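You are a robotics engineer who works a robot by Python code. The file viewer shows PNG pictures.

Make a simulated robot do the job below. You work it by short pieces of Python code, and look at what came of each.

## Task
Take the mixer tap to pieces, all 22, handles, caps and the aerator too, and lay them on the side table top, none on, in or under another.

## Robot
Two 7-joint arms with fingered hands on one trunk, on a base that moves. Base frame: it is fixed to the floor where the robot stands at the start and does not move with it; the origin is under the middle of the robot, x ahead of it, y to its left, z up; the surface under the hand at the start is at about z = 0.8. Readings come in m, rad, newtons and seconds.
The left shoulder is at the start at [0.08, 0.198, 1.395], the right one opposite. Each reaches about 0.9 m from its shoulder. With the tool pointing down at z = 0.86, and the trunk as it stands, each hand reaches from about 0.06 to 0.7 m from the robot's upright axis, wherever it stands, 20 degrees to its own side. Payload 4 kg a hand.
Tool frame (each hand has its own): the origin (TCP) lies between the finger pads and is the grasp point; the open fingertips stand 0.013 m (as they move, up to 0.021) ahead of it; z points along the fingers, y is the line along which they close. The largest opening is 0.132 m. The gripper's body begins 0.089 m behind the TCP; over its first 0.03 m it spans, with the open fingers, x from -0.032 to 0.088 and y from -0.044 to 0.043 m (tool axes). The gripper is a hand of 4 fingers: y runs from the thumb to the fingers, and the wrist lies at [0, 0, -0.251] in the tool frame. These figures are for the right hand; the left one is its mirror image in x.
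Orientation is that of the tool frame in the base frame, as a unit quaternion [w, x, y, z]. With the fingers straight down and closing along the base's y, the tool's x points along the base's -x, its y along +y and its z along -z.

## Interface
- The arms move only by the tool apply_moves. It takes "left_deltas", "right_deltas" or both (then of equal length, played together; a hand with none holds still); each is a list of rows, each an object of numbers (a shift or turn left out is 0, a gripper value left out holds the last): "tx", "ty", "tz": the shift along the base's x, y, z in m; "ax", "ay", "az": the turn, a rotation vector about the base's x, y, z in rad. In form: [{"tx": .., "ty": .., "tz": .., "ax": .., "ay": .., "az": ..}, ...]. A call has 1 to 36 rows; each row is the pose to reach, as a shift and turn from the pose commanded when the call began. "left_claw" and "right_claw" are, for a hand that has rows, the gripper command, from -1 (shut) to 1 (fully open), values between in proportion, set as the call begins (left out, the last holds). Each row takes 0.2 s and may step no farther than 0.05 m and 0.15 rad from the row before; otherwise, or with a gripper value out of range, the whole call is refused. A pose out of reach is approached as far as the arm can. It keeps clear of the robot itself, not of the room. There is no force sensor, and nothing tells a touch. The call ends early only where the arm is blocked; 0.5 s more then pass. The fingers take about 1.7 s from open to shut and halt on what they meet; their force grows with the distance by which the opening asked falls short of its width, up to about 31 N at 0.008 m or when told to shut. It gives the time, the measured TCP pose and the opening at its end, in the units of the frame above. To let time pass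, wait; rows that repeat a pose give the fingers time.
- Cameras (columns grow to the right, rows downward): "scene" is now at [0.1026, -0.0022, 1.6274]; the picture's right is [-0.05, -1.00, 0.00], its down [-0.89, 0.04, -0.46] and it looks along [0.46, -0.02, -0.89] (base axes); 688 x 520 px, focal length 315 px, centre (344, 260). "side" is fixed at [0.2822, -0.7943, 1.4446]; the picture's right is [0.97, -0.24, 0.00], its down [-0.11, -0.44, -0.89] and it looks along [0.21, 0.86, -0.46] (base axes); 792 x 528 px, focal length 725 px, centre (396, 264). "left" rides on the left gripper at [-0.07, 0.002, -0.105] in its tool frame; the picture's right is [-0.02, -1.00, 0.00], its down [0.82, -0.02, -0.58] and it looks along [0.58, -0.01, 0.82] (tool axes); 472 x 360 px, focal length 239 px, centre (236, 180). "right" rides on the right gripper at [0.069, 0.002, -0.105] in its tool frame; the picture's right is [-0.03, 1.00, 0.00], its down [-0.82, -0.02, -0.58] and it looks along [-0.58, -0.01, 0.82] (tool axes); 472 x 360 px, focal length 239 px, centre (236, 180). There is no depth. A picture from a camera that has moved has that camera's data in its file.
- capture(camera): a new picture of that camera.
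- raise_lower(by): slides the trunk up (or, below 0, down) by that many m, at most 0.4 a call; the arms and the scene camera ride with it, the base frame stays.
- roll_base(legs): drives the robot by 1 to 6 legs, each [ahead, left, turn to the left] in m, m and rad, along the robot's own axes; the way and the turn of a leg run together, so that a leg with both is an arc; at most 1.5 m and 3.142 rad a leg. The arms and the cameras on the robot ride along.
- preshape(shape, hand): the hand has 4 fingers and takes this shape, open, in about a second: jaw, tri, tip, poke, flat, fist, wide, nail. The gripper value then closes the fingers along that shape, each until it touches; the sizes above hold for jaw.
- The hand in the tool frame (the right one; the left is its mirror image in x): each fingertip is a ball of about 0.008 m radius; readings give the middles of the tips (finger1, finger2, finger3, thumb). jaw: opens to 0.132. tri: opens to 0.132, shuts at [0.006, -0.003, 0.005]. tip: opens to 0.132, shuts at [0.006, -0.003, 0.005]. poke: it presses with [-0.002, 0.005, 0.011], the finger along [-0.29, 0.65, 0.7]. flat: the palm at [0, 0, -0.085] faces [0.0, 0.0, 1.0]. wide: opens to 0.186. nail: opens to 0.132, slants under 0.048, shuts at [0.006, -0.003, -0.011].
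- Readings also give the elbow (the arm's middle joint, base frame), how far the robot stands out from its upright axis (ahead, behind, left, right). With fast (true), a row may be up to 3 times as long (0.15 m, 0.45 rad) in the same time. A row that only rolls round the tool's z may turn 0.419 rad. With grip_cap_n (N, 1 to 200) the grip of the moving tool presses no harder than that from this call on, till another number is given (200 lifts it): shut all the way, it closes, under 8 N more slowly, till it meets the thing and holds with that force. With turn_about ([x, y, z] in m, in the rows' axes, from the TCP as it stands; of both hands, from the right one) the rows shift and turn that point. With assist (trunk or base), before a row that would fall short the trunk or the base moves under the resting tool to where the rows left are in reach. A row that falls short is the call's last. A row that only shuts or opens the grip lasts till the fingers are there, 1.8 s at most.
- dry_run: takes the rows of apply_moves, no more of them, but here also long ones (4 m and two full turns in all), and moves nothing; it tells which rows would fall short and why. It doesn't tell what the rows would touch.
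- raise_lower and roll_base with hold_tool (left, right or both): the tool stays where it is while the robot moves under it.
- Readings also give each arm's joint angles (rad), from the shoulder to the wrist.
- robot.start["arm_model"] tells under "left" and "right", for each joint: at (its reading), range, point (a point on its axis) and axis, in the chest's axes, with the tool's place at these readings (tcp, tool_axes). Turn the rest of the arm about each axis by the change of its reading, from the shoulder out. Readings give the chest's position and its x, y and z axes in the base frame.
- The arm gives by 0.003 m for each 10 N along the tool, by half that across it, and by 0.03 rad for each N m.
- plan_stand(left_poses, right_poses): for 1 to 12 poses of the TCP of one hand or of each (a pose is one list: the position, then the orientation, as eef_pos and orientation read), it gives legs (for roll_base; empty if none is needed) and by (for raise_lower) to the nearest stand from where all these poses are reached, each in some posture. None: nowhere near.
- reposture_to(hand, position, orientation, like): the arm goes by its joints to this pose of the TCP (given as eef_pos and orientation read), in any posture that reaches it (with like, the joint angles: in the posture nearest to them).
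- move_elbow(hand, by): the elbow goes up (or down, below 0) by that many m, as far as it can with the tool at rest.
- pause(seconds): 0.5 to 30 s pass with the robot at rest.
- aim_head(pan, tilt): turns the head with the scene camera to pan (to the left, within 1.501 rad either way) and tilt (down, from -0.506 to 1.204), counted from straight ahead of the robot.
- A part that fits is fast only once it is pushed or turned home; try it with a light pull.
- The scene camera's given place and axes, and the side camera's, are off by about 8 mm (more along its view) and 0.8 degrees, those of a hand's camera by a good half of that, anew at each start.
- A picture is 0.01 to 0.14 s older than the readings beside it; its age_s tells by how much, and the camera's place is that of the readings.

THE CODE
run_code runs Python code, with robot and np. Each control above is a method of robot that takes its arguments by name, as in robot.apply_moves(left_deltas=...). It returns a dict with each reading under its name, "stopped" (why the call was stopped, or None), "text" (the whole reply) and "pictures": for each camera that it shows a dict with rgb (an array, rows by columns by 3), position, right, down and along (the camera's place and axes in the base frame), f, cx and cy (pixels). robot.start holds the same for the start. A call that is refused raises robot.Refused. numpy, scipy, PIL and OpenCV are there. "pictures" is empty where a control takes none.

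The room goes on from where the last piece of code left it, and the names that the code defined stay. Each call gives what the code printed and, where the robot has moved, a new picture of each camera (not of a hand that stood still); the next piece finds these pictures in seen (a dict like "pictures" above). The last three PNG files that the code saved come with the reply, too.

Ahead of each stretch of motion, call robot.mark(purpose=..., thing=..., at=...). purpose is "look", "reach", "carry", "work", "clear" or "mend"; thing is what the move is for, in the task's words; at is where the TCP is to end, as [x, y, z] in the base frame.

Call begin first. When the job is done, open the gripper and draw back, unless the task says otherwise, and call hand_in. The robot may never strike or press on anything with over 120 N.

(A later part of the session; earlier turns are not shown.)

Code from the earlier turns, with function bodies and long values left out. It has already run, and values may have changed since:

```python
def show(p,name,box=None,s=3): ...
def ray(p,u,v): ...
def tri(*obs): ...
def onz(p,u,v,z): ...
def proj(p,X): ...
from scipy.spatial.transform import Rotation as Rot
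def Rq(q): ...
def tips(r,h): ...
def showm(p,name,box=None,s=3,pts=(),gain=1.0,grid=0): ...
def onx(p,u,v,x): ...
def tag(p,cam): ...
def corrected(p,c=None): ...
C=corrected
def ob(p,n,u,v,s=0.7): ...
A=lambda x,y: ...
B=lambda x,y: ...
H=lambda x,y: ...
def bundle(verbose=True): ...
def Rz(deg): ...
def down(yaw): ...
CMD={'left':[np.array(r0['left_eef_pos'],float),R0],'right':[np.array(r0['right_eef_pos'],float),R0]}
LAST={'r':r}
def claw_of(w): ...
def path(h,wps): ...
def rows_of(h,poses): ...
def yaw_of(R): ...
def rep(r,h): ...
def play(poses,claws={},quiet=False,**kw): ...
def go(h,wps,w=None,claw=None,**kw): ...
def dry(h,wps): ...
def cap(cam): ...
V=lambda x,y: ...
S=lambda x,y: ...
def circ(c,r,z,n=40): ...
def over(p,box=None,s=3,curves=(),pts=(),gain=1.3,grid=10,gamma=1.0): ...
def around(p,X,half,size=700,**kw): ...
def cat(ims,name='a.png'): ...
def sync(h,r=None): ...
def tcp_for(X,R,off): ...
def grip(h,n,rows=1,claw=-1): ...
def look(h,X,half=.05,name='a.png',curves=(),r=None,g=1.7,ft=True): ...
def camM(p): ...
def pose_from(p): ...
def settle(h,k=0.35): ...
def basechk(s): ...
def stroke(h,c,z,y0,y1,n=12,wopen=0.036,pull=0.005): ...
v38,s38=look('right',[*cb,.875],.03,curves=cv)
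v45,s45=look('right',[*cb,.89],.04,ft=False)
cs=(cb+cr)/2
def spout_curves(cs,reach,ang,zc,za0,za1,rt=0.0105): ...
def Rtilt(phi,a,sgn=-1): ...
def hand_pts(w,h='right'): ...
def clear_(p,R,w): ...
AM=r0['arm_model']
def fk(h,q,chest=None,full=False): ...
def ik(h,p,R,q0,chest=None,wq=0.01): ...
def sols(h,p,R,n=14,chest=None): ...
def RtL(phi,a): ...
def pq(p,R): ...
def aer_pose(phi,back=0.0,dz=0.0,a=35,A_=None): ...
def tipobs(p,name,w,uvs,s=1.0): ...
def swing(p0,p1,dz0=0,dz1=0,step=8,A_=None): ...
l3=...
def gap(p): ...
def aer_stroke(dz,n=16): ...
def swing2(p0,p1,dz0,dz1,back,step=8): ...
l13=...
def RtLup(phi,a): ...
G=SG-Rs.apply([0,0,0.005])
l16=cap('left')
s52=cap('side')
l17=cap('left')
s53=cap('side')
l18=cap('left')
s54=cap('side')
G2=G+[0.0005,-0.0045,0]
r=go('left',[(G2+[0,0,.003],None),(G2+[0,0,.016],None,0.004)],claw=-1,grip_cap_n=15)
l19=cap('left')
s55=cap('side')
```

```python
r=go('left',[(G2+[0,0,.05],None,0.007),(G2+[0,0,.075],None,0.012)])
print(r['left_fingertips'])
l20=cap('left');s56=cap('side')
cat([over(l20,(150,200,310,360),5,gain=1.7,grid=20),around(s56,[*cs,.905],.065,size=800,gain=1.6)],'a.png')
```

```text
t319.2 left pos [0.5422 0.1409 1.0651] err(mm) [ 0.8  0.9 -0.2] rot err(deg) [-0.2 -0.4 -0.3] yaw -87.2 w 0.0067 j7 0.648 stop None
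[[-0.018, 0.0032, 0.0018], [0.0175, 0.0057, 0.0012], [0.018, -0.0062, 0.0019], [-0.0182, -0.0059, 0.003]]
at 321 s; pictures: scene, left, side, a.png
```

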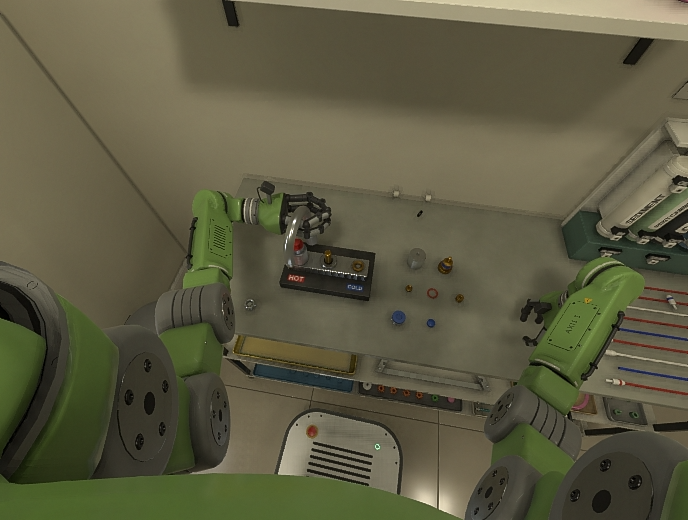

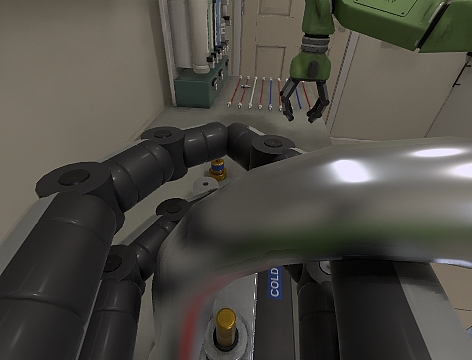

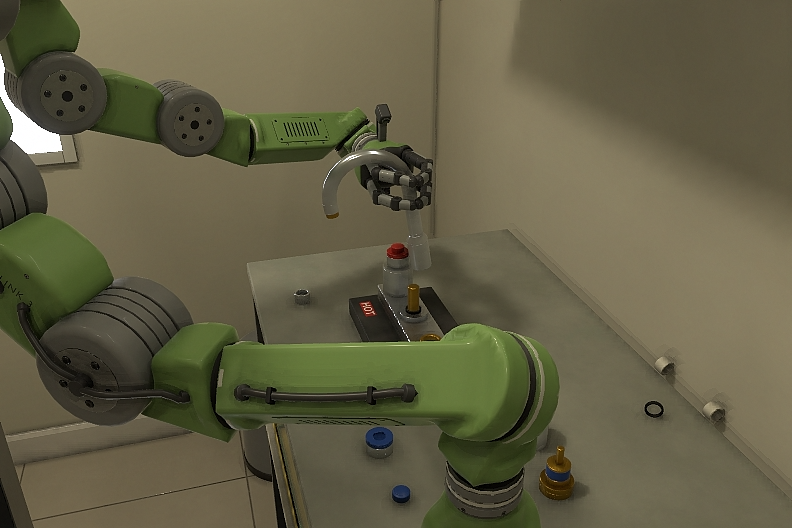

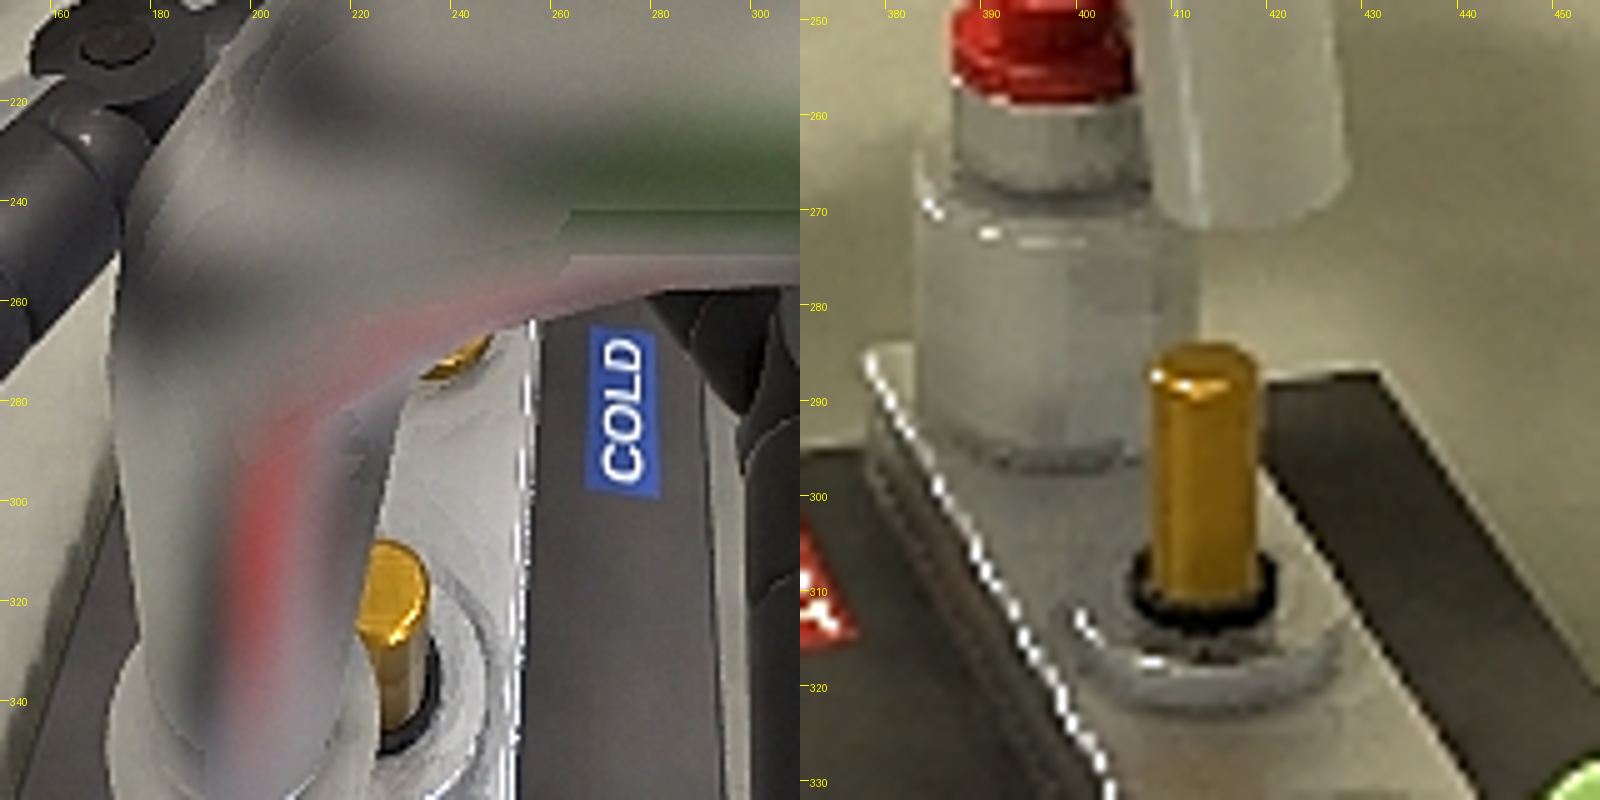

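```python
s57=cap('side');k57=cap('scene');l21=cap('left');v57=cap('right')
cat([over(s56,(630,340,750,440),6.5,gain=1.8),over(s57,(630,340,750,440),6.5,gain=1.8)],'a.png')
cat([over(k57,(170,150,640,400),3.2,gain=1.6,grid=20)],'b.png')
cat([over(s57,(310,95,450,335),4,gain=1.7),over(l21,None,2.2,gain=1.6,grid=20)],'c.png')
```

```text
at 325 s; pictures: a.png, b.png, c.png
```

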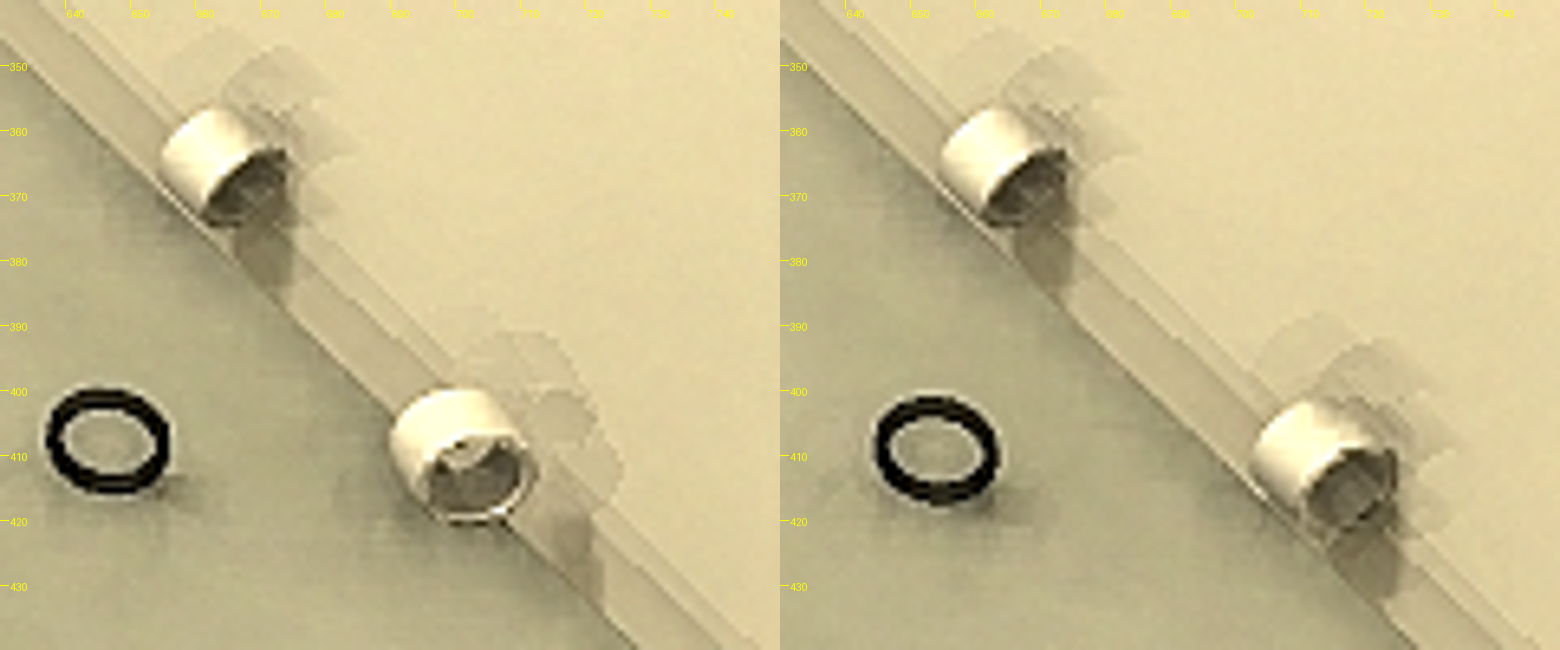

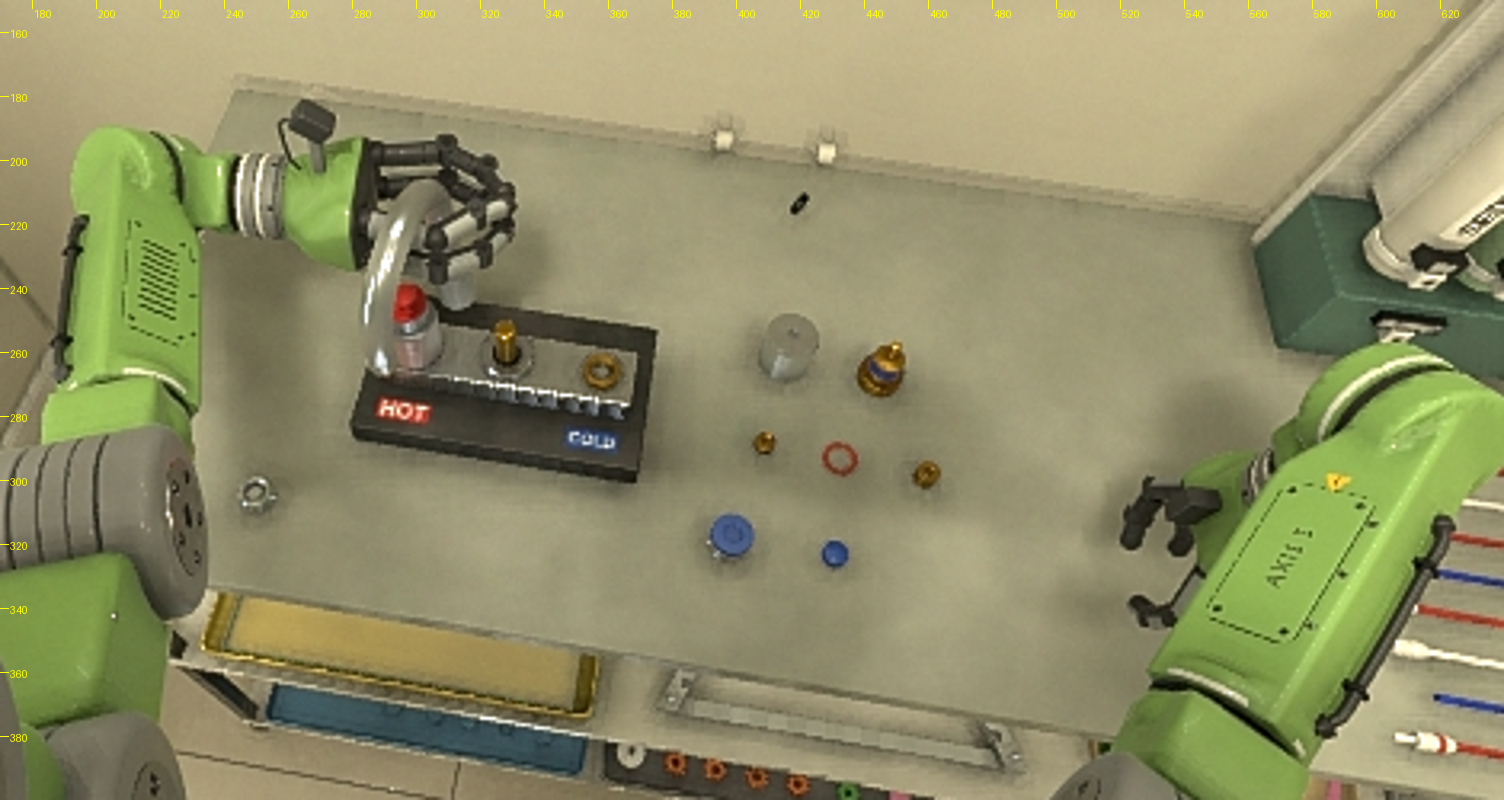

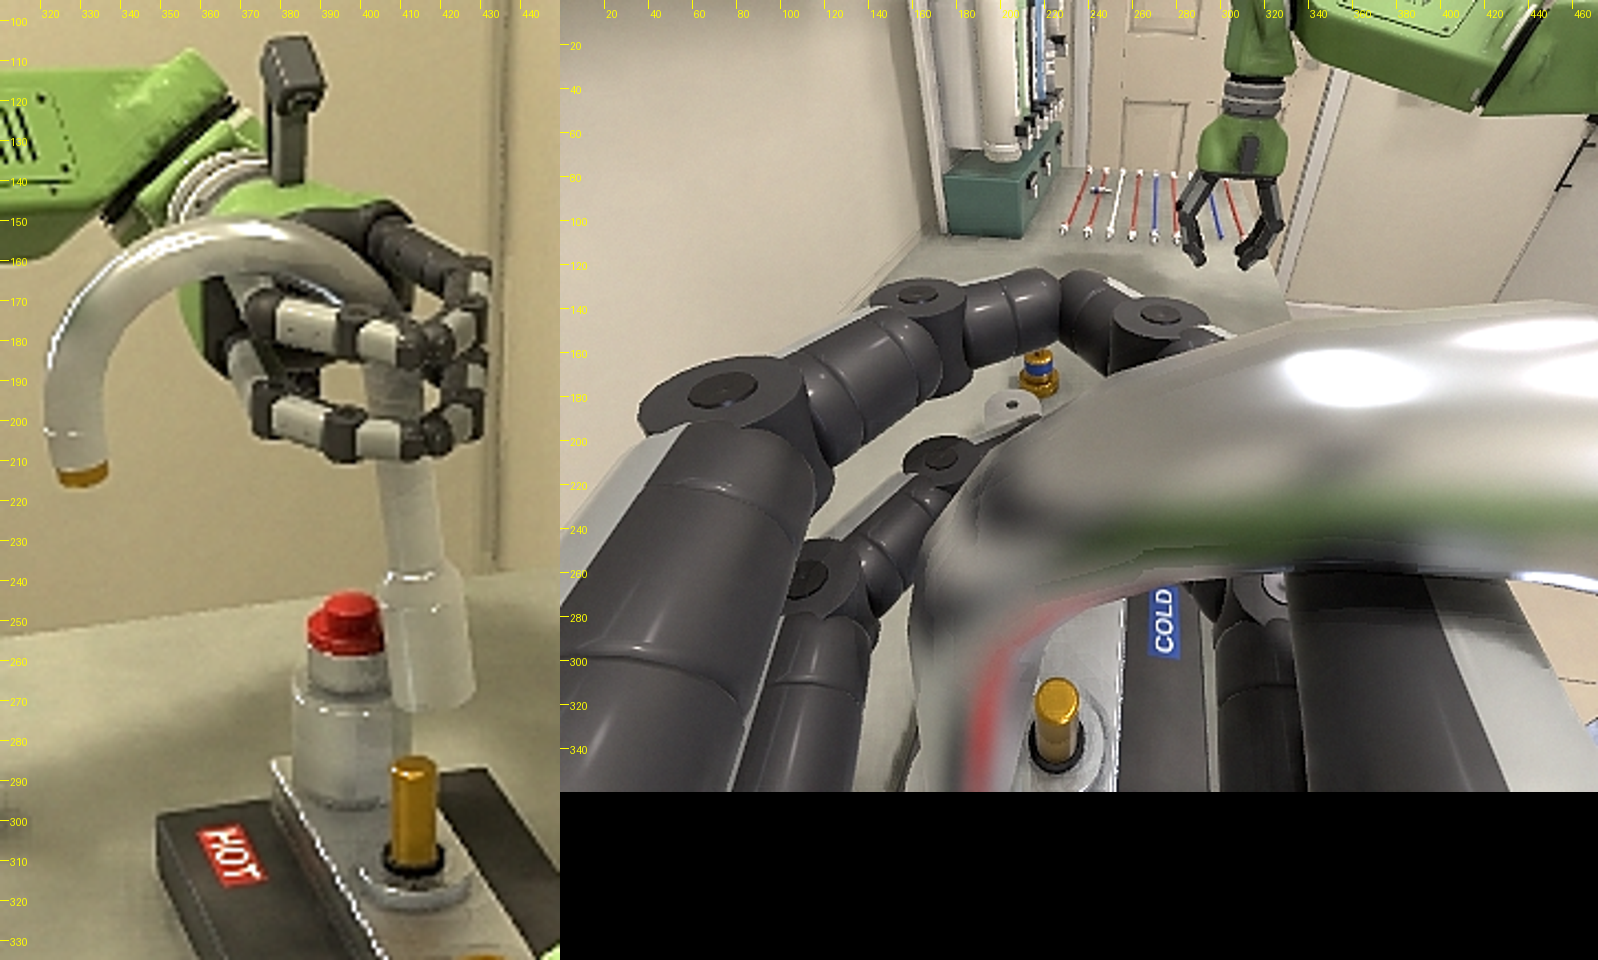

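```python
s58=cap('side');k58=cap('scene')
hb,e=tri((C(s58),419.3,267.5),(C(k58),313,242.5));print('hub',hb,e)
nt,e=tri((C(s58),330.8,214),(C(k58),288.5,264));print('nipple',nt,e)
for n,a,b in(('sl1',(664.5,366),(396,193.5)),('sl2',(714,412),(428.2,197.5)),('or',(654,409.3),(419.7,213.3))): print(n,tri((C(s58),*a),(C(k58),*b)))
print(CMD['left'][0],LAST['r']['chest position'])
cat([over(s58,(630,340,750,440),6.5,gain=1.8),over(k58,(275,195,335,275),8,gain=1.6,pts=[hb,nt])],'a.png')
for uv in[(507.3,229),(560,277),(650,363),(750,459),(791,498)]: print(onz(C(s58),*uv,0.8))
```

```text
hub [0.5641 0.1874 0.9162] [0.0007, 0.0007]
nipple [0.4291 0.2024 1.0176] [0.0003, 0.0003]
sl1 (array([ 0.8928, -0.0199,  0.8119]), [0.0, 0.0])
sl2 (array([ 0.8989, -0.1322,  0.8113]), [0.0001, 0.0001])
or (array([ 0.8202, -0.1087,  0.813 ]), [0.0, 0.0])
[0.54143338 0.13996485 1.06530524] [-0.0013, -0.0001, 1.3951]
[0.859  0.5261 0.8   ]
[0.8741 0.2984 0.8   ]
[0.8869 0.007  0.8   ]
[ 0.896  -0.2146  0.8   ]
[ 0.8994 -0.2848  0.8   ]
at 325 s; pictures: a.png
```

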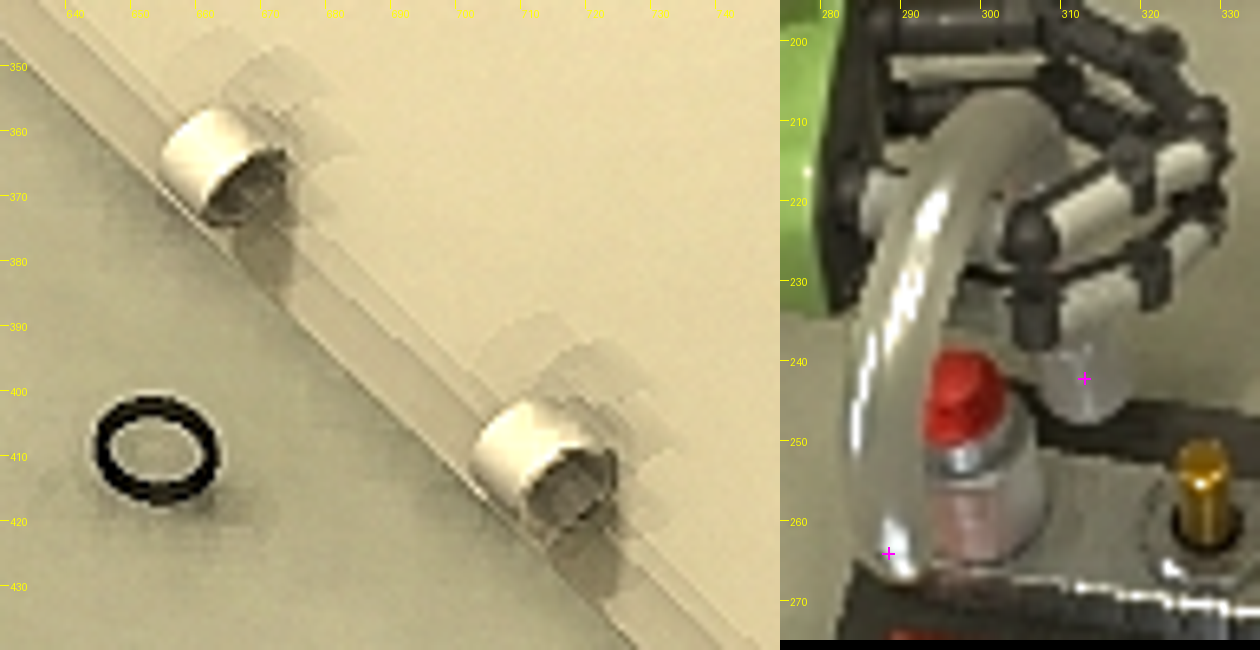

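```python
print(CMD)
from PIL import Image
ps=cap('scene'); pd=cap('side'); pl=cap('left')
Image.fromarray(ps['rgb']).resize((1376,1040),Image.LANCZOS).save('a.png')
Image.fromarray(pd['rgb']).resize((1584,1056),Image.LANCZOS).save('b.png')
Image.fromarray(pl['rgb']).resize((944,720),Image.LANCZOS).save('c.png')
print(LAST['r']['text'])
```

```text
{'left': [array([0.54143338, 0.13996485, 1.06530524]), Rotation.from_matrix(array([[-0.01060097,  0.98480775,  0.17332429],
                            [ 0.06012108,  0.17364818, -0.98297089],
                            [-0.9981348 , -0.        , -0.06104854]]))], 'right': [array([ 0.4485, -0.4025,  0.8833]), Rotation.from_matrix(array([[ 0.04523527, -0.99897522, -0.00150968],
                            [-0.99896722, -0.04524127,  0.0042091 ],
                            [-0.00427308,  0.00131772, -0.99999   ]]))]}
t: 319.2
left_eef_pos: [0.5422, 0.1409, 1.0651]
left_orientation: [0.527, 0.47, 0.554, -0.441]
left_gripper_width: 0.0067
left_shape: jaw
left_fingertips: [[-0.018, 0.0032, 0.0018], [0.0175, 0.0057, 0.0012], [0.018, -0.0062, 0.0019], [-0.0182, -0.0059, 0.003]]
left_joint angles: [0.419, 0.047, 0.922, 0.452, 2.302, -2.278, 0.648]
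left_elbow: [0.2269, 0.2653, 1.1623]
right_eef_pos: [0.4488, -0.4027, 0.8831]
right_orientation: [-0.001, 0.723, -0.691, -0.001]
right_gripper_width: 0.0358
right_shape: jaw
right_fingertips: [[0.0178, 0.0255, 0.0049], [-0.0192, 0.0263, 0.0053], [-0.0175, -0.0262, 0.0045], [0.0181, -0.0254, 0.0049]]
right_joint angles: [0.515, -0.061, 0.682, 1.141, 2.37, 2.197, -1.332]
right_elbow: [0.1785, -0.2528, 1.1102]
left joints allow a turn about the tool's z of: [3.84, -2.443]
trunk travel left (down, up): [-0.804, 0.036]
robot x, y, heading: [-0.0046, -0.0002, 0.006]
stands out: [0.592, 0.275, 0.443, 0.501]
chest position: [-0.0013, -0.0001, 1.3951]
chest axes: [[1.0, 0.0039, -0.0024], [-0.0039, 1.0, 0.0002], [0.0024, -0.0002, 1.0]]
head pan, tilt: [0.199, 1.002]
at 325 s; pictures: a.png, b.png, c.png
```

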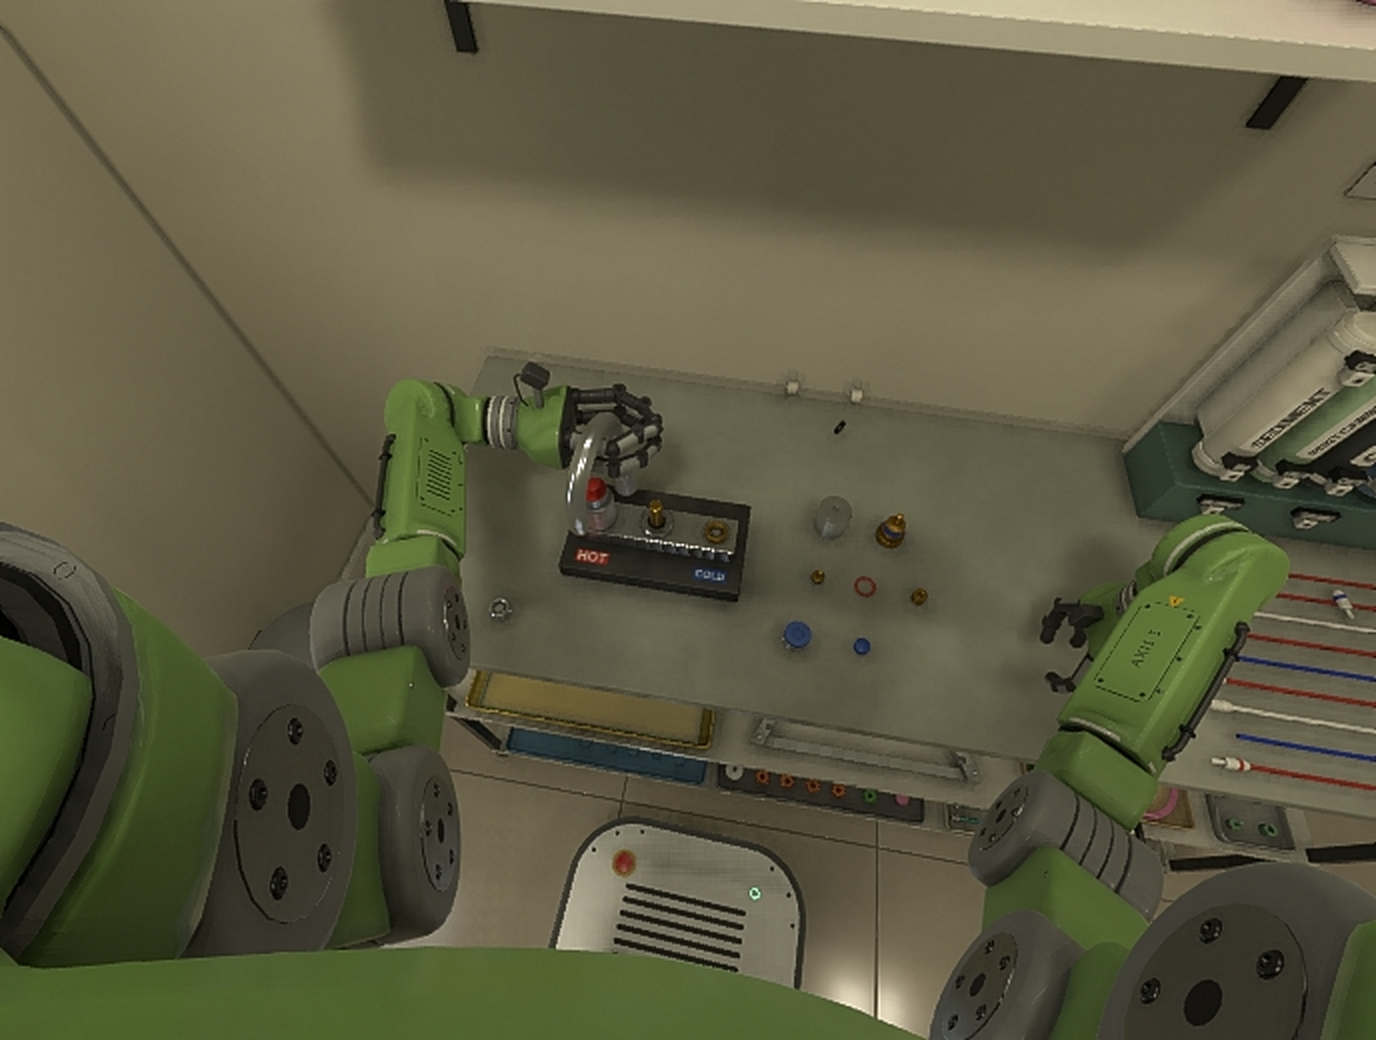

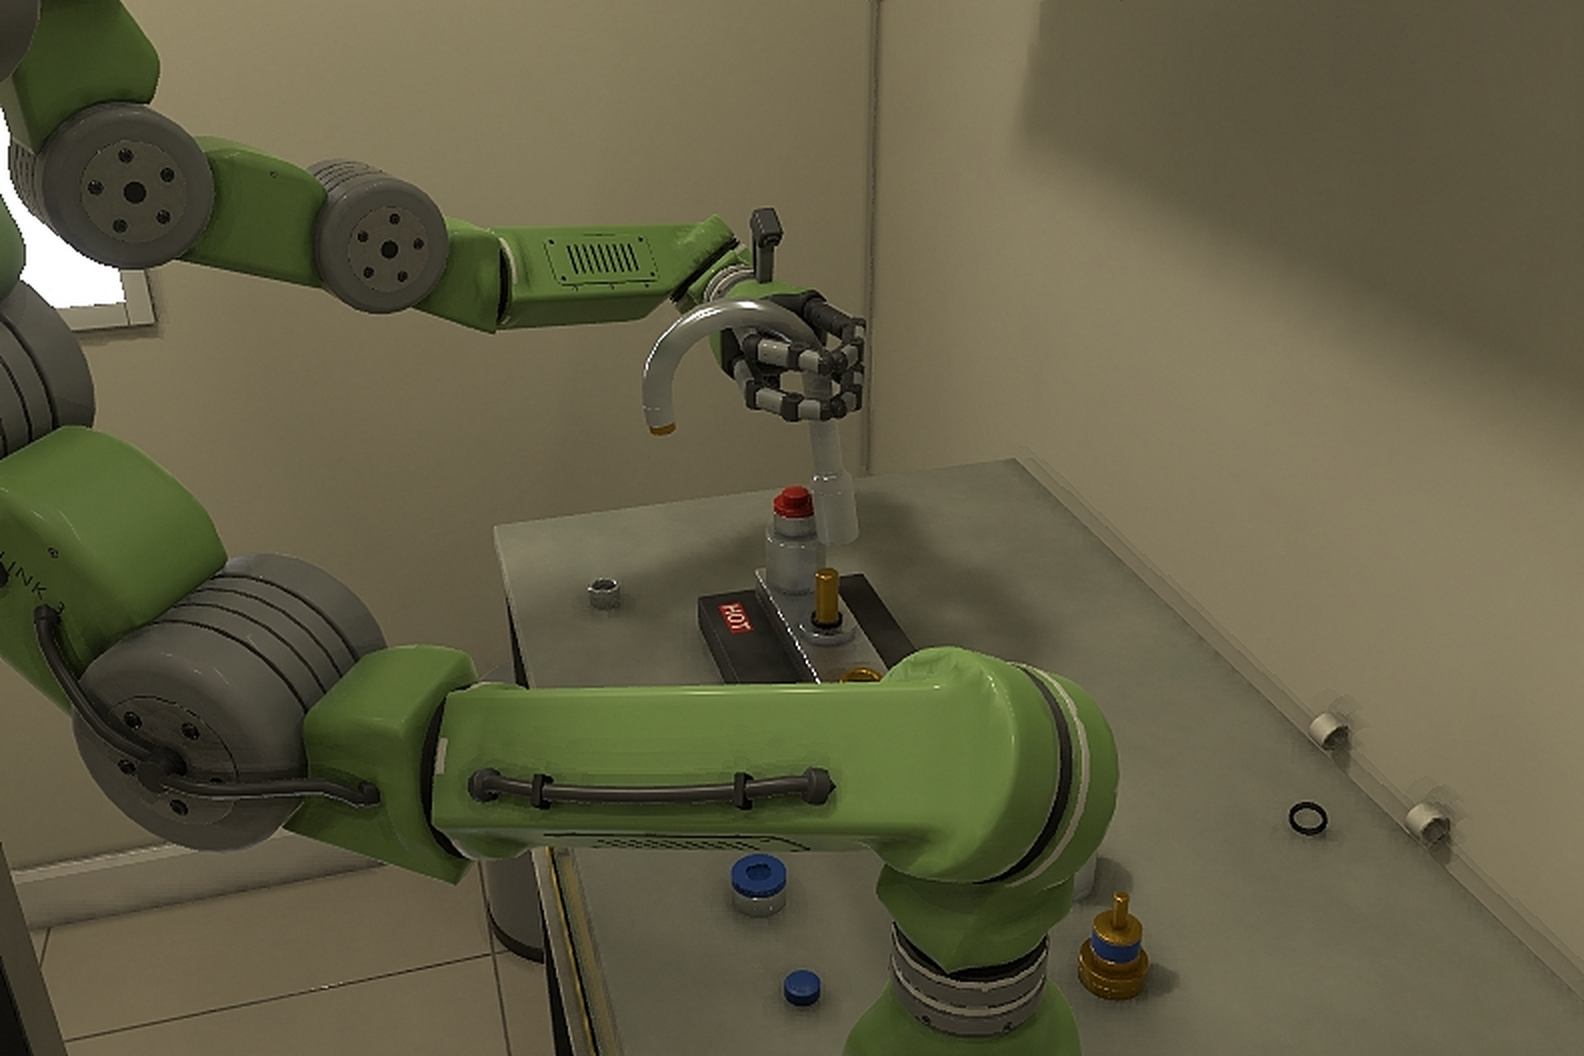

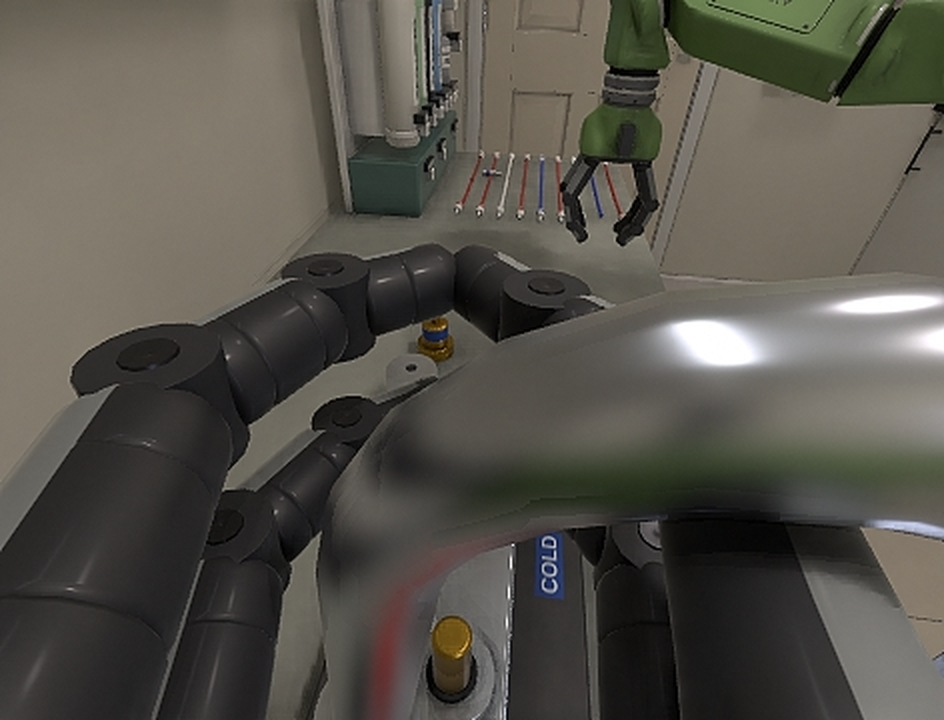

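```python
r=LAST['r']
p0=np.array(r['left_eef_pos']);Rh0=Rq(r['left_orientation'])
hub0=np.array([0.564,0.187,0.916]);nip0=np.array([0.429,0.202,1.018])
hz=nip0-hub0;e0=np.array([hz[0],hz[1],0]);e0/=np.linalg.norm(e0);Z=np.array([0,0,1.])
tilt0=np.arctan2(hz@e0,hz[2])-np.arctan2(0.12,0.118)
a0=np.cos(tilt0)*Z+np.sin(tilt0)*e0;o0=np.cos(tilt0)*e0-np.sin(tilt0)*Z
RS0=Rot.from_matrix(np.c_[o0,np.cross(a0,o0),a0])
SP=np.array([[0,0,s] for s in np.linspace(0,0.142,12)]+[[0.06-0.06*np.cos(t),0,0.142+0.06*np.sin(t)] for t in np.linspace(0.15,np.pi,20)]+[[0.12,0,0.13],[0.12,0,0.118]])
W0=RS0.apply(SP)+hub0
print('tilt',np.degrees(tilt0))
print(np.round(Rh0.inv().apply(W0-p0)[7:22],3))
cat([around(ps,W0.mean(0),.16,curves=[W0]),around(pd,W0.mean(0),.16,curves=[W0])],'a.png')
print(np.round(np.array(AM['left']['range']),2).tolist())
print(np.round(fk('left',r['left_joint angles'],full=True)[2],3))
print(np.round(fk('right',r['right_joint angles'],full=True)[2],3))
```

```text
tilt 7.614388951666585
[[ 0.062  0.017 -0.042]
 [ 0.049  0.016 -0.043]
 [ 0.037  0.014 -0.044]
 [ 0.024  0.013 -0.045]
 [ 0.011  0.011 -0.046]
 [ 0.002  0.009 -0.047]
 [-0.007  0.006 -0.049]
 [-0.015  0.002 -0.051]
 [-0.022 -0.004 -0.053]
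 [-0.028 -0.01  -0.055]
 [-0.033 -0.018 -0.057]
 [-0.037 -0.026 -0.06 ]
 [-0.039 -0.035 -0.063]
 [-0.04  -0.044 -0.065]
 [-0.04  -0.053 -0.068]]
[[-1.87, 1.87], [-1.15, 2.16], [-0.45, 1.66], [0.03, 2.57], [-2.86, 2.86], [-2.86, 2.86], [-3.0, 3.0]]
[[0.075 0.196 1.496]
 [0.075 0.197 1.396]
 [0.083 0.2   1.228]
 [0.228 0.264 1.163]
 [0.311 0.302 1.113]
 [0.499 0.385 1.082]
 [0.511 0.316 1.079]]
[[ 0.075 -0.199  1.495]
 [ 0.075 -0.199  1.395]
 [ 0.067 -0.193  1.228]
 [ 0.177 -0.256  1.112]
 [ 0.267 -0.306  1.096]
 [ 0.444 -0.407  1.135]
 [ 0.444 -0.407  1.065]]
at 325 s; pictures: a.png
```

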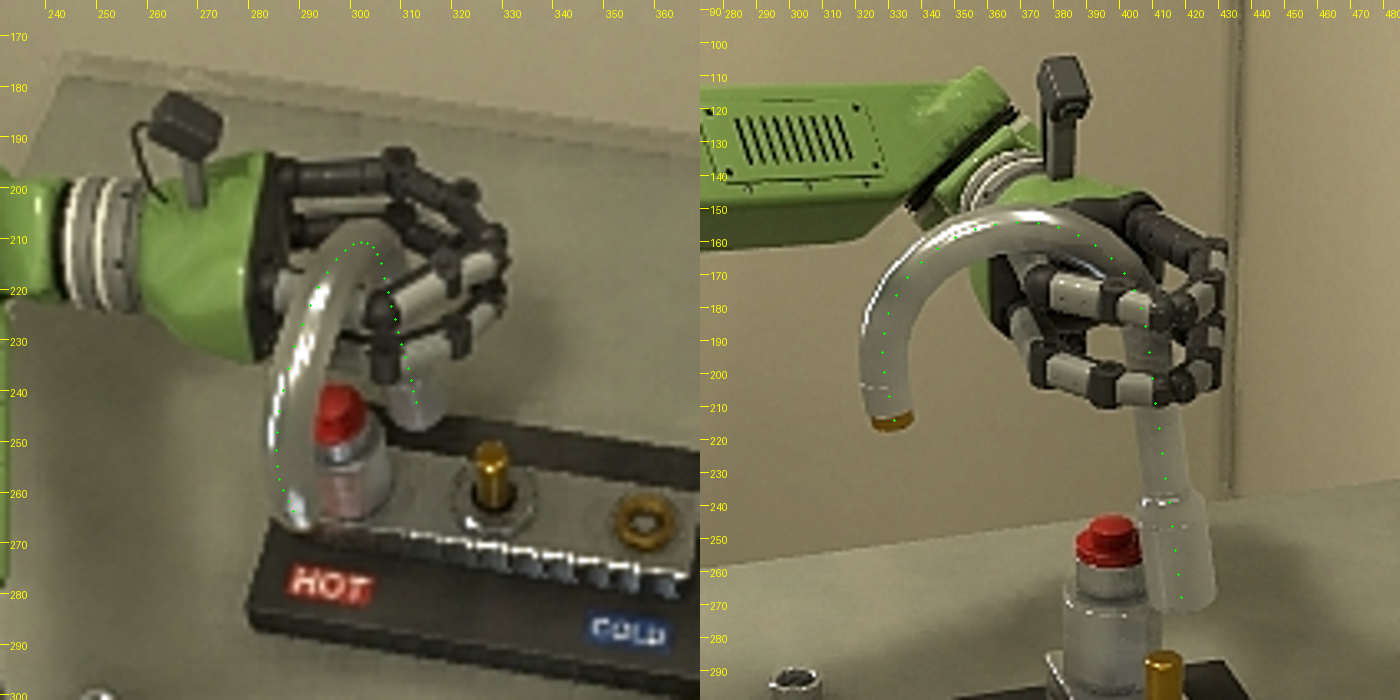

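```python
def spout_plan(H,az,p0,Rh0,RS0,hub0,pf=68,pre=14):
    """H: where the hub's arc-side edge touches; az: azimuth hub->nipple"""
    o0=RS0.apply([1,0,0]);az0=np.degrees(np.arctan2(o0[1],o0[0]))
    Ry=Rz(az-az0);e=np.array([np.cos(np.radians(az)),np.sin(np.radians(az)),0]);f=np.cross(Z,e)
    tl=np.degrees(np.arccos(RS0.apply([0,0,1])[2]))
    piv=np.array([0.016,0,0]);ref=np.array([0.001,0,0.147])
    loc0=Rh0.inv().apply(RS0.apply(ref)+hub0-p0)
    full=np.degrees(np.arctan2(0.118-0.0,0.12-0.009-0.016))-tl
    def pose(roll,ths,thh,loc,dz=0):
        Rr=Rot.from_rotvec(f*np.radians(roll))*Ry
        RS=Rot.from_rotvec(-e*np.radians(ths))*Rr*RS0
        Rh=Rot.from_rotvec(-e*np.radians(thh))*Rr*Rh0
        X=H+RS.apply(ref-piv)+[0,0,dz]
        return X-Rh.apply(loc),Rh,RS.apply(SP-piv)+H+[0,0,dz]
    return pose,full,loc0,e,f
H=np.array([0.645,0.445,0.80])
pose,full,loc0,e,f=spout_plan(H,265,p0,Rh0,RS0,hub0)
print(full,loc0,e,f)
def seq(pose,full,loc0,pf=66,pre=14):
    out=[pose(0,0,pre*0.5,loc0,0.02),pose(0,0,pre*0.5,loc0,0)]
    for t in np.linspace(0,1,8)[1:]: out.append(pose(full*t,4*t,pre*(0.5+0.5*t),loc0))
    loc1=np.array([0.006,0.003,-0.027])
    for t in np.linspace(0,1,13)[1:]:
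        k=min(1,t*3)
        out.append(pose(full,4+(70-4)*t,pre+(pf-pre)*t,loc0+(loc1-loc0)*k))
    return out
S=seq(pose,full,loc0)
for drop in (0.15,0.22):
    ch=np.array(r['chest position'])-[0,0,drop]
    q=np.array(r['left_joint angles'])
    # carry at present trunk height
    pa,Ra,_=S[0]
    for pp,RR in path('left',[(p0+[0,0,0.05],None),(pa+[0,0,drop],Ra)]):
        q,ep,er=ik('left',pp,RR,q)
    print('drop',drop,'carry end',np.round(pa+[0,0,drop],3),np.round(q,2),round(ep,4),round(er,3))
    for pp,RR,W in S:
        q,ep,er=ik('left',pp,RR,q,ch);P=fk('left',q,ch,True)[2]
        print(np.round(pp,3),np.round(RR.apply([0,0,1]),2),np.round(q,2),round(ep,4),round(er,3),'wrist',np.round(P[5],2),'elb',np.round(P[3],2),'nip',np.round(W[-1],3))
print(np.round(S[-1][2].min(0),3),np.round(S[-1][2].max(0),3))
```

```text
43.54859991744889 [ 0.00622464  0.00959634 -0.04714308] [-0.08715574 -0.9961947   0.        ] [ 0.9961947  -0.08715574  0.        ]
drop 0.15 carry end [0.693 0.44  1.115] [ 0.48 -0.28  1.3   0.6   0.99 -0.42  0.73] 0.0 0.0
[0.693 0.44  0.965] [ 0.97  0.19 -0.17] [ 0.48 -0.28  1.3   0.6   0.99 -0.42  0.73] 0.0 0.0 wrist [0.45 0.39 1.01] elb [0.18 0.25 1.03] nip [0.635 0.327 0.923]
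[0.693 0.44  0.945] [ 0.97  0.19 -0.17] [ 0.48 -0.25  1.21  0.63  1.05 -0.4   0.66] 0.0 0.0 wrist [0.45 0.39 0.99] elb [0.18 0.25 1.02] nip [0.635 0.327 0.903]
[0.693 0.424 0.943] [ 0.97  0.2  -0.16] [ 0.44 -0.28  1.2   0.68  1.   -0.35  0.59] 0.0 0.0 wrist [0.45 0.37 0.98] elb [0.17 0.24 1.01] nip [0.635 0.316 0.89 ]
[0.693 0.407 0.94 ] [ 0.97  0.2  -0.14] [ 0.41 -0.31  1.18  0.72  0.95 -0.31  0.5 ] 0.0 0.0 wrist [0.45 0.36 0.98] elb [0.17 0.24 1.  ] nip [0.634 0.307 0.875]
[0.693 0.392 0.935] [ 0.97  0.2  -0.13] [ 0.37 -0.32  1.13  0.77  0.91 -0.27  0.41] 0.0 0.0 wrist [0.45 0.34 0.97] elb [0.16 0.23 1.  ] nip [0.634 0.3   0.86 ]
[0.693 0.376 0.927] [ 0.97  0.19 -0.12] [ 0.34 -0.32  1.07  0.83  0.89 -0.23  0.31] 0.0 0.0 wrist [0.45 0.33 0.96] elb [0.16 0.23 0.99] nip [0.634 0.294 0.844]
[0.692 0.362 0.919] [ 0.98  0.18 -0.11] [ 0.31 -0.3   0.98  0.9   0.88 -0.2   0.2 ] 0.0 0.0 wrist [0.45 0.32 0.95] elb [0.16 0.22 0.98] nip [0.633 0.291 0.827]
[0.692 0.348 0.909] [ 0.98  0.17 -0.1 ] [ 0.29 -0.27  0.87  0.98  0.88 -0.18  0.08] 0.0 0.0 wrist [0.45 0.31 0.93] elb [0.15 0.22 0.97] nip [0.632 0.289 0.81 ]
[0.691 0.336 0.897] [ 0.98  0.15 -0.09] [ 0.27 -0.22  0.72  1.07  0.91 -0.17 -0.06] 0.0 0.0 wrist [0.44 0.3  0.92] elb [0.15 0.22 0.95] nip [0.631 0.289 0.793]
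[0.695 0.335 0.894] [ 0.98  0.15 -0.16] [ 0.26 -0.31  0.99  0.86  0.71 -0.19  0.13] 0.0 0.0 wrist [0.45 0.3  0.93] elb [0.16 0.22 0.98] nip [0.63  0.289 0.793]
[0.699 0.335 0.891] [ 0.96  0.16 -0.23] [ 0.25 -0.34  1.16  0.7   0.51 -0.24  0.33] 0.0 0.0 wrist [0.46 0.3  0.95] elb [0.16 0.22 1.  ] nip [0.629 0.289 0.793]
[0.704 0.335 0.888] [ 0.94  0.16 -0.3 ] [ 0.25 -0.33  1.24  0.62  0.36 -0.32  0.5 ] 0.0 0.0 wrist [0.47 0.3  0.96] elb [0.17 0.22 1.01] nip [0.629 0.289 0.793]
[0.708 0.334 0.885] [ 0.92  0.16 -0.37] [ 0.24 -0.3   1.28  0.57  0.28 -0.42  0.61] 0.0 0.0 wrist [0.48 0.29 0.98] elb [0.18 0.22 1.02] nip [0.628 0.289 0.794]
[0.716 0.334 0.878] [ 0.88  0.16 -0.44] [ 0.23 -0.24  1.28  0.51  0.22 -0.51  0.7 ] 0.0 0.0 wrist [0.49 0.29 0.99] elb [0.2  0.22 1.03] nip [0.628 0.289 0.794]
[0.723 0.333 0.87 ] [ 0.85  0.17 -0.5 ] [ 0.21 -0.16  1.26  0.45  0.19 -0.59  0.76] 0.0 0.0 wrist [0.51 0.29 1.  ] elb [0.21 0.23 1.04] nip [0.627 0.289 0.794]
[0.73  0.332 0.862] [ 0.81  0.17 -0.56] [ 0.2  -0.08  1.24  0.39  0.17 -0.68  0.8 ] 0.0 0.0 wrist [0.53 0.29 1.  ] elb [0.23 0.23 1.04] nip [0.627 0.289 0.795]
[0.735 0.332 0.853] [ 0.76  0.17 -0.62] [ 0.19  0.01  1.2   0.33  0.16 -0.75  0.84] 0.0 0.0 wrist [0.54 0.29 1.01] elb [0.24 0.23 1.05] nip [0.626 0.289 0.795]
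[0.74  0.331 0.844] [ 0.72  0.18 -0.68] [ 0.18  0.11  1.14  0.27  0.15 -0.82  0.87] 0.0 0.0 wrist [0.56 0.29 1.01] elb [0.26 0.23 1.06] nip [0.626 0.289 0.796]
[0.745 0.331 0.834] [ 0.66  0.18 -0.73] [ 0.17  0.22  1.08  0.22  0.14 -0.88  0.9 ] 0.0 0.0 wrist [0.58 0.29 1.02] elb [0.28 0.23 1.07] nip [0.625 0.289 0.796]
[0.748 0.331 0.824] [ 0.61  0.19 -0.77] [ 0.17  0.33  0.99  0.16  0.13 -0.94  0.92] 0.0 0.0 wrist [0.6  0.28 1.02] elb [0.3  0.23 1.08] nip [0.625 0.289 0.797]
[0.75  0.331 0.813] [ 0.55  0.19 -0.82] [ 0.16  0.45  0.88  0.11  0.12 -0.99  0.94] 0.0 0.0 wrist [0.61 0.28 1.02] elb [0.32 0.24 1.09] nip [0.625 0.289 0.798]
drop 0.22 carry end [0.693 0.44  1.185] [ 0.48 -0.3   1.41  0.69  0.76 -0.57  1.07] 0.0 0.0
[0.693 0.44  0.965] [ 0.97  0.19 -0.17] [ 0.48 -0.3   1.41  0.69  0.76 -0.57  1.07] 0.0 0.0 wrist [0.45 0.39 1.01] elb [0.18 0.25 0.97] nip [0.635 0.327 0.923]
[0.693 0.44  0.945] [ 0.97  0.19 -0.17] [ 0.48 -0.29  1.35  0.7   0.8  -0.54  1.01] 0.0 0.0 wrist [0.45 0.39 0.99] elb [0.18 0.25 0.96] nip [0.635 0.327 0.903]
[0.693 0.424 0.943] [ 0.97  0.2  -0.16] [ 0.44 -0.33  1.35  0.74  0.73 -0.49  0.94] 0.0 0.0 wrist [0.45 0.37 0.98] elb [0.17 0.24 0.96] nip [0.635 0.316 0.89 ]
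[0.693 0.407 0.94 ] [ 0.97  0.2  -0.14] [ 0.41 -0.36  1.34  0.77  0.67 -0.45  0.87] 0.0 0.0 wrist [0.45 0.36 0.98] elb [0.17 0.24 0.96] nip [0.634 0.307 0.875]
[0.693 0.392 0.935] [ 0.97  0.2  -0.13] [ 0.37 -0.38  1.32  0.81  0.62 -0.41  0.79] 0.0 0.0 wrist [0.45 0.34 0.97] elb [0.16 0.23 0.95] nip [0.634 0.3   0.86 ]
[0.693 0.376 0.927] [ 0.97  0.19 -0.12] [ 0.34 -0.4   1.29  0.84  0.58 -0.37  0.7 ] 0.0 0.0 wrist [0.45 0.33 0.96] elb [0.16 0.23 0.94] nip [0.634 0.294 0.844]
[0.692 0.362 0.919] [ 0.98  0.18 -0.11] [ 0.31 -0.41  1.25  0.88  0.55 -0.33  0.6 ] 0.0 0.0 wrist [0.45 0.32 0.95] elb [0.15 0.22 0.94] nip [0.633 0.291 0.827]
[0.692 0.348 0.909] [ 0.98  0.17 -0.1 ] [ 0.29 -0.4   1.19  0.92  0.55 -0.3   0.48] 0.0 0.0 wrist [0.45 0.31 0.93] elb [0.15 0.22 0.93] nip [0.632 0.289 0.81 ]
[0.691 0.336 0.897] [ 0.98  0.15 -0.09] [ 0.27 -0.39  1.11  0.97  0.57 -0.27  0.34] 0.0 0.0 wrist [0.44 0.3  0.92] elb [0.15 0.22 0.92] nip [0.631 0.289 0.793]
[0.695 0.335 0.894] [ 0.98  0.15 -0.16] [ 0.26 -0.4   1.19  0.9   0.43 -0.36  0.5 ] 0.0 0.0 wrist [0.45 0.3  0.93] elb [0.15 0.22 0.93] nip [0.63  0.289 0.793]
[0.699 0.335 0.891] [ 0.96  0.16 -0.23] [ 0.25 -0.38  1.25  0.86  0.35 -0.46  0.61] 0.0 0.0 wrist [0.46 0.3  0.95] elb [0.16 0.22 0.94] nip [0.629 0.289 0.793]
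[0.704 0.335 0.888] [ 0.94  0.16 -0.3 ] [ 0.25 -0.36  1.28  0.82  0.31 -0.57  0.69] 0.0 0.0 wrist [0.47 0.3  0.96] elb [0.17 0.22 0.95] nip [0.629 0.289 0.793]
[0.708 0.334 0.885] [ 0.92  0.16 -0.37] [ 0.24 -0.32  1.31  0.78  0.28 -0.67  0.75] 0.0 0.0 wrist [0.48 0.29 0.98] elb [0.18 0.22 0.95] nip [0.628 0.289 0.794]
[0.716 0.334 0.878] [ 0.88  0.16 -0.44] [ 0.23 -0.25  1.31  0.71  0.26 -0.76  0.8 ] 0.0 0.0 wrist [0.49 0.29 0.99] elb [0.19 0.22 0.96] nip [0.628 0.289 0.794]
[0.723 0.333 0.87 ] [ 0.85  0.17 -0.5 ] [ 0.21 -0.17  1.3   0.65  0.25 -0.85  0.84] 0.0 0.0 wrist [0.51 0.29 1.  ] elb [0.21 0.23 0.97] nip [0.627 0.289 0.794]
[0.73  0.332 0.862] [ 0.81  0.17 -0.56] [ 0.2  -0.09  1.28  0.58  0.24 -0.93  0.87] 0.0 0.0 wrist [0.53 0.29 1.  ] elb [0.23 0.23 0.98] nip [0.627 0.289 0.795]
[0.735 0.332 0.853] [ 0.76  0.17 -0.62] [ 0.19 -0.    1.25  0.51  0.24 -1.    0.9 ] 0.0 0.0 wrist [0.54 0.29 1.01] elb [0.24 0.23 0.99] nip [0.626 0.289 0.795]
[0.74  0.331 0.844] [ 0.72  0.18 -0.68] [ 0.18  0.09  1.21  0.44  0.23 -1.07  0.93] 0.0 0.0 wrist [0.56 0.29 1.01] elb [0.26 0.23 1.  ] nip [0.626 0.289 0.796]
[0.745 0.331 0.834] [ 0.66  0.18 -0.73] [ 0.17  0.19  1.15  0.38  0.23 -1.13  0.95] 0.0 0.0 wrist [0.58 0.29 1.02] elb [0.28 0.23 1.01] nip [0.625 0.289 0.796]
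[0.748 0.331 0.824] [ 0.61  0.19 -0.77] [ 0.17  0.29  1.09  0.31  0.23 -1.18  0.97] 0.0 0.0 wrist [0.6  0.28 1.02] elb [0.29 0.23 1.02] nip [0.625 0.289 0.797]
[0.75  0.331 0.813] [ 0.55  0.19 -0.82] [ 0.16  0.4   1.    0.25  0.22 -1.23  0.99] 0.0 0.0 wrist [0.61 0.28 1.02] elb [0.31 0.23 1.03] nip [0.625 0.289 0.798]
[0.625 0.243 0.798] [0.741 0.454 0.839]
at 325 s; pictures: none, as the robot has not moved
```

```python
H=np.array([0.655,0.46,0.80])
pose,full,loc0,e,f=spout_plan(H,261,p0,Rh0,RS0,hub0);full=38.6
pa,Ra,Wa=pose(0,0,5,loc0,0.028)
DROP=0.2
PL=path('left',[(CMD['left'][0]+[0,0,0.048],None,0.016),(CMD['left'][0]+[0.01,0.03,0.066],Rz(6)*CMD['left'][1],0.02),(pa+[0,0,DROP],Ra,0.022,0.11)])
Rr=Rtilt(182.7,42,+1)
PR=path('right',[(CMD['right'][0]+[0.01,0.0,0.06],None,0.03),([0.66,-0.22,1.17],Rr,0.03,0.125)])
print(len(PL),len(PR),np.round(pa,3))
n=max(len(PL),len(PR));PL+= [PL[-1]]*(n-len(PL));PR+=[PR[-1]]*(n-len(PR))
print(robot.dry_run(left_deltas=rows_of('left',PL),right_deltas=rows_of('right',PR))['text'])
q=np.array(r['right_joint angles'])
for pp,RR in PR:
    q,ep,er=ik('right',pp,RR,q)
print(np.round(q,2),ep,er)
for dr in (0.25,0.3):
  ch=np.array(r['chest position'])-[0,0,dr]
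  for X in ([0.888,-0.02,0.815],[0.894,-0.132,0.815]):
    for a in (15,22):
        R=Rtilt(182.7,a,+1);pp=tcp_for(X,R,[-0.018,0,0.008])
        q2,ep,er=ik('right',pp,R,q,ch);P=fk('right',q2,ch,True)[2]
        print(dr,a,np.round(q2,2),round(ep,4),round(er,3),np.round(P[3:6],3).tolist())
```

```text
20 17 [0.703 0.452 0.975]
every row is in reach
left fingertips at the last pose, as now bent (base frame): [[0.708, 0.456, 1.193], [0.702, 0.458, 1.158], [0.704, 0.447, 1.157], [0.711, 0.447, 1.193]]
right fingertips at the last pose, as now bent (base frame): [[0.677, -0.246, 1.18], [0.653, -0.247, 1.153], [0.651, -0.195, 1.153], [0.675, -0.194, 1.18]]
[ 0.08 -0.02  0.94  1.4   2.67  1.8  -2.23] 3.525672366430851e-11 4.4340470842342646e-10
0.25 15 [-0.29  0.99 -0.11  0.56  2.03  0.31 -0.57] 0.0001 0.0 [[0.356, -0.116, 0.975], [0.445, -0.09, 0.926], [0.642, -0.032, 0.9]]
0.25 22 [-0.28  1.02 -0.06  0.51  2.4   0.43 -0.99] 0.0001 0.0 [[0.366, -0.115, 0.993], [0.456, -0.088, 0.948], [0.654, -0.031, 0.929]]
0.25 15 [-0.1   0.79  0.1   0.63  2.86  0.26 -1.41] 0.0 0.0 [[0.347, -0.173, 0.95], [0.442, -0.163, 0.909], [0.648, -0.144, 0.9]]
0.25 22 [-0.1   0.81  0.47  0.11  2.86  0.25 -1.4 ] 0.0001 0.001 [[0.367, -0.171, 1.017], [0.457, -0.162, 0.965], [0.66, -0.143, 0.929]]
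0.3 15 [-0.29  0.86  0.09  0.69  2.4   0.47 -1.04] 0.0 0.0 [[0.348, -0.118, 0.916], [0.444, -0.09, 0.887], [0.642, -0.032, 0.9]]
0.3 22 [-0.28  0.92  0.11  0.63  2.54  0.61 -1.25] 0.0 0.0 [[0.359, -0.116, 0.938], [0.456, -0.088, 0.911], [0.654, -0.031, 0.929]]
0.3 15 [-0.1   0.64  0.62  0.27  2.86  0.27 -1.42] 0.0001 0.001 [[0.346, -0.172, 0.945], [0.442, -0.163, 0.906], [0.648, -0.143, 0.9]]
0.3 22 [-0.1   0.92 -0.1   0.94  2.86  0.67 -1.64] 0.0005 0.01 [[0.355, -0.171, 0.906], [0.458, -0.16, 0.89], [0.66, -0.14, 0.929]]
at 325 s; pictures: scene, side
```

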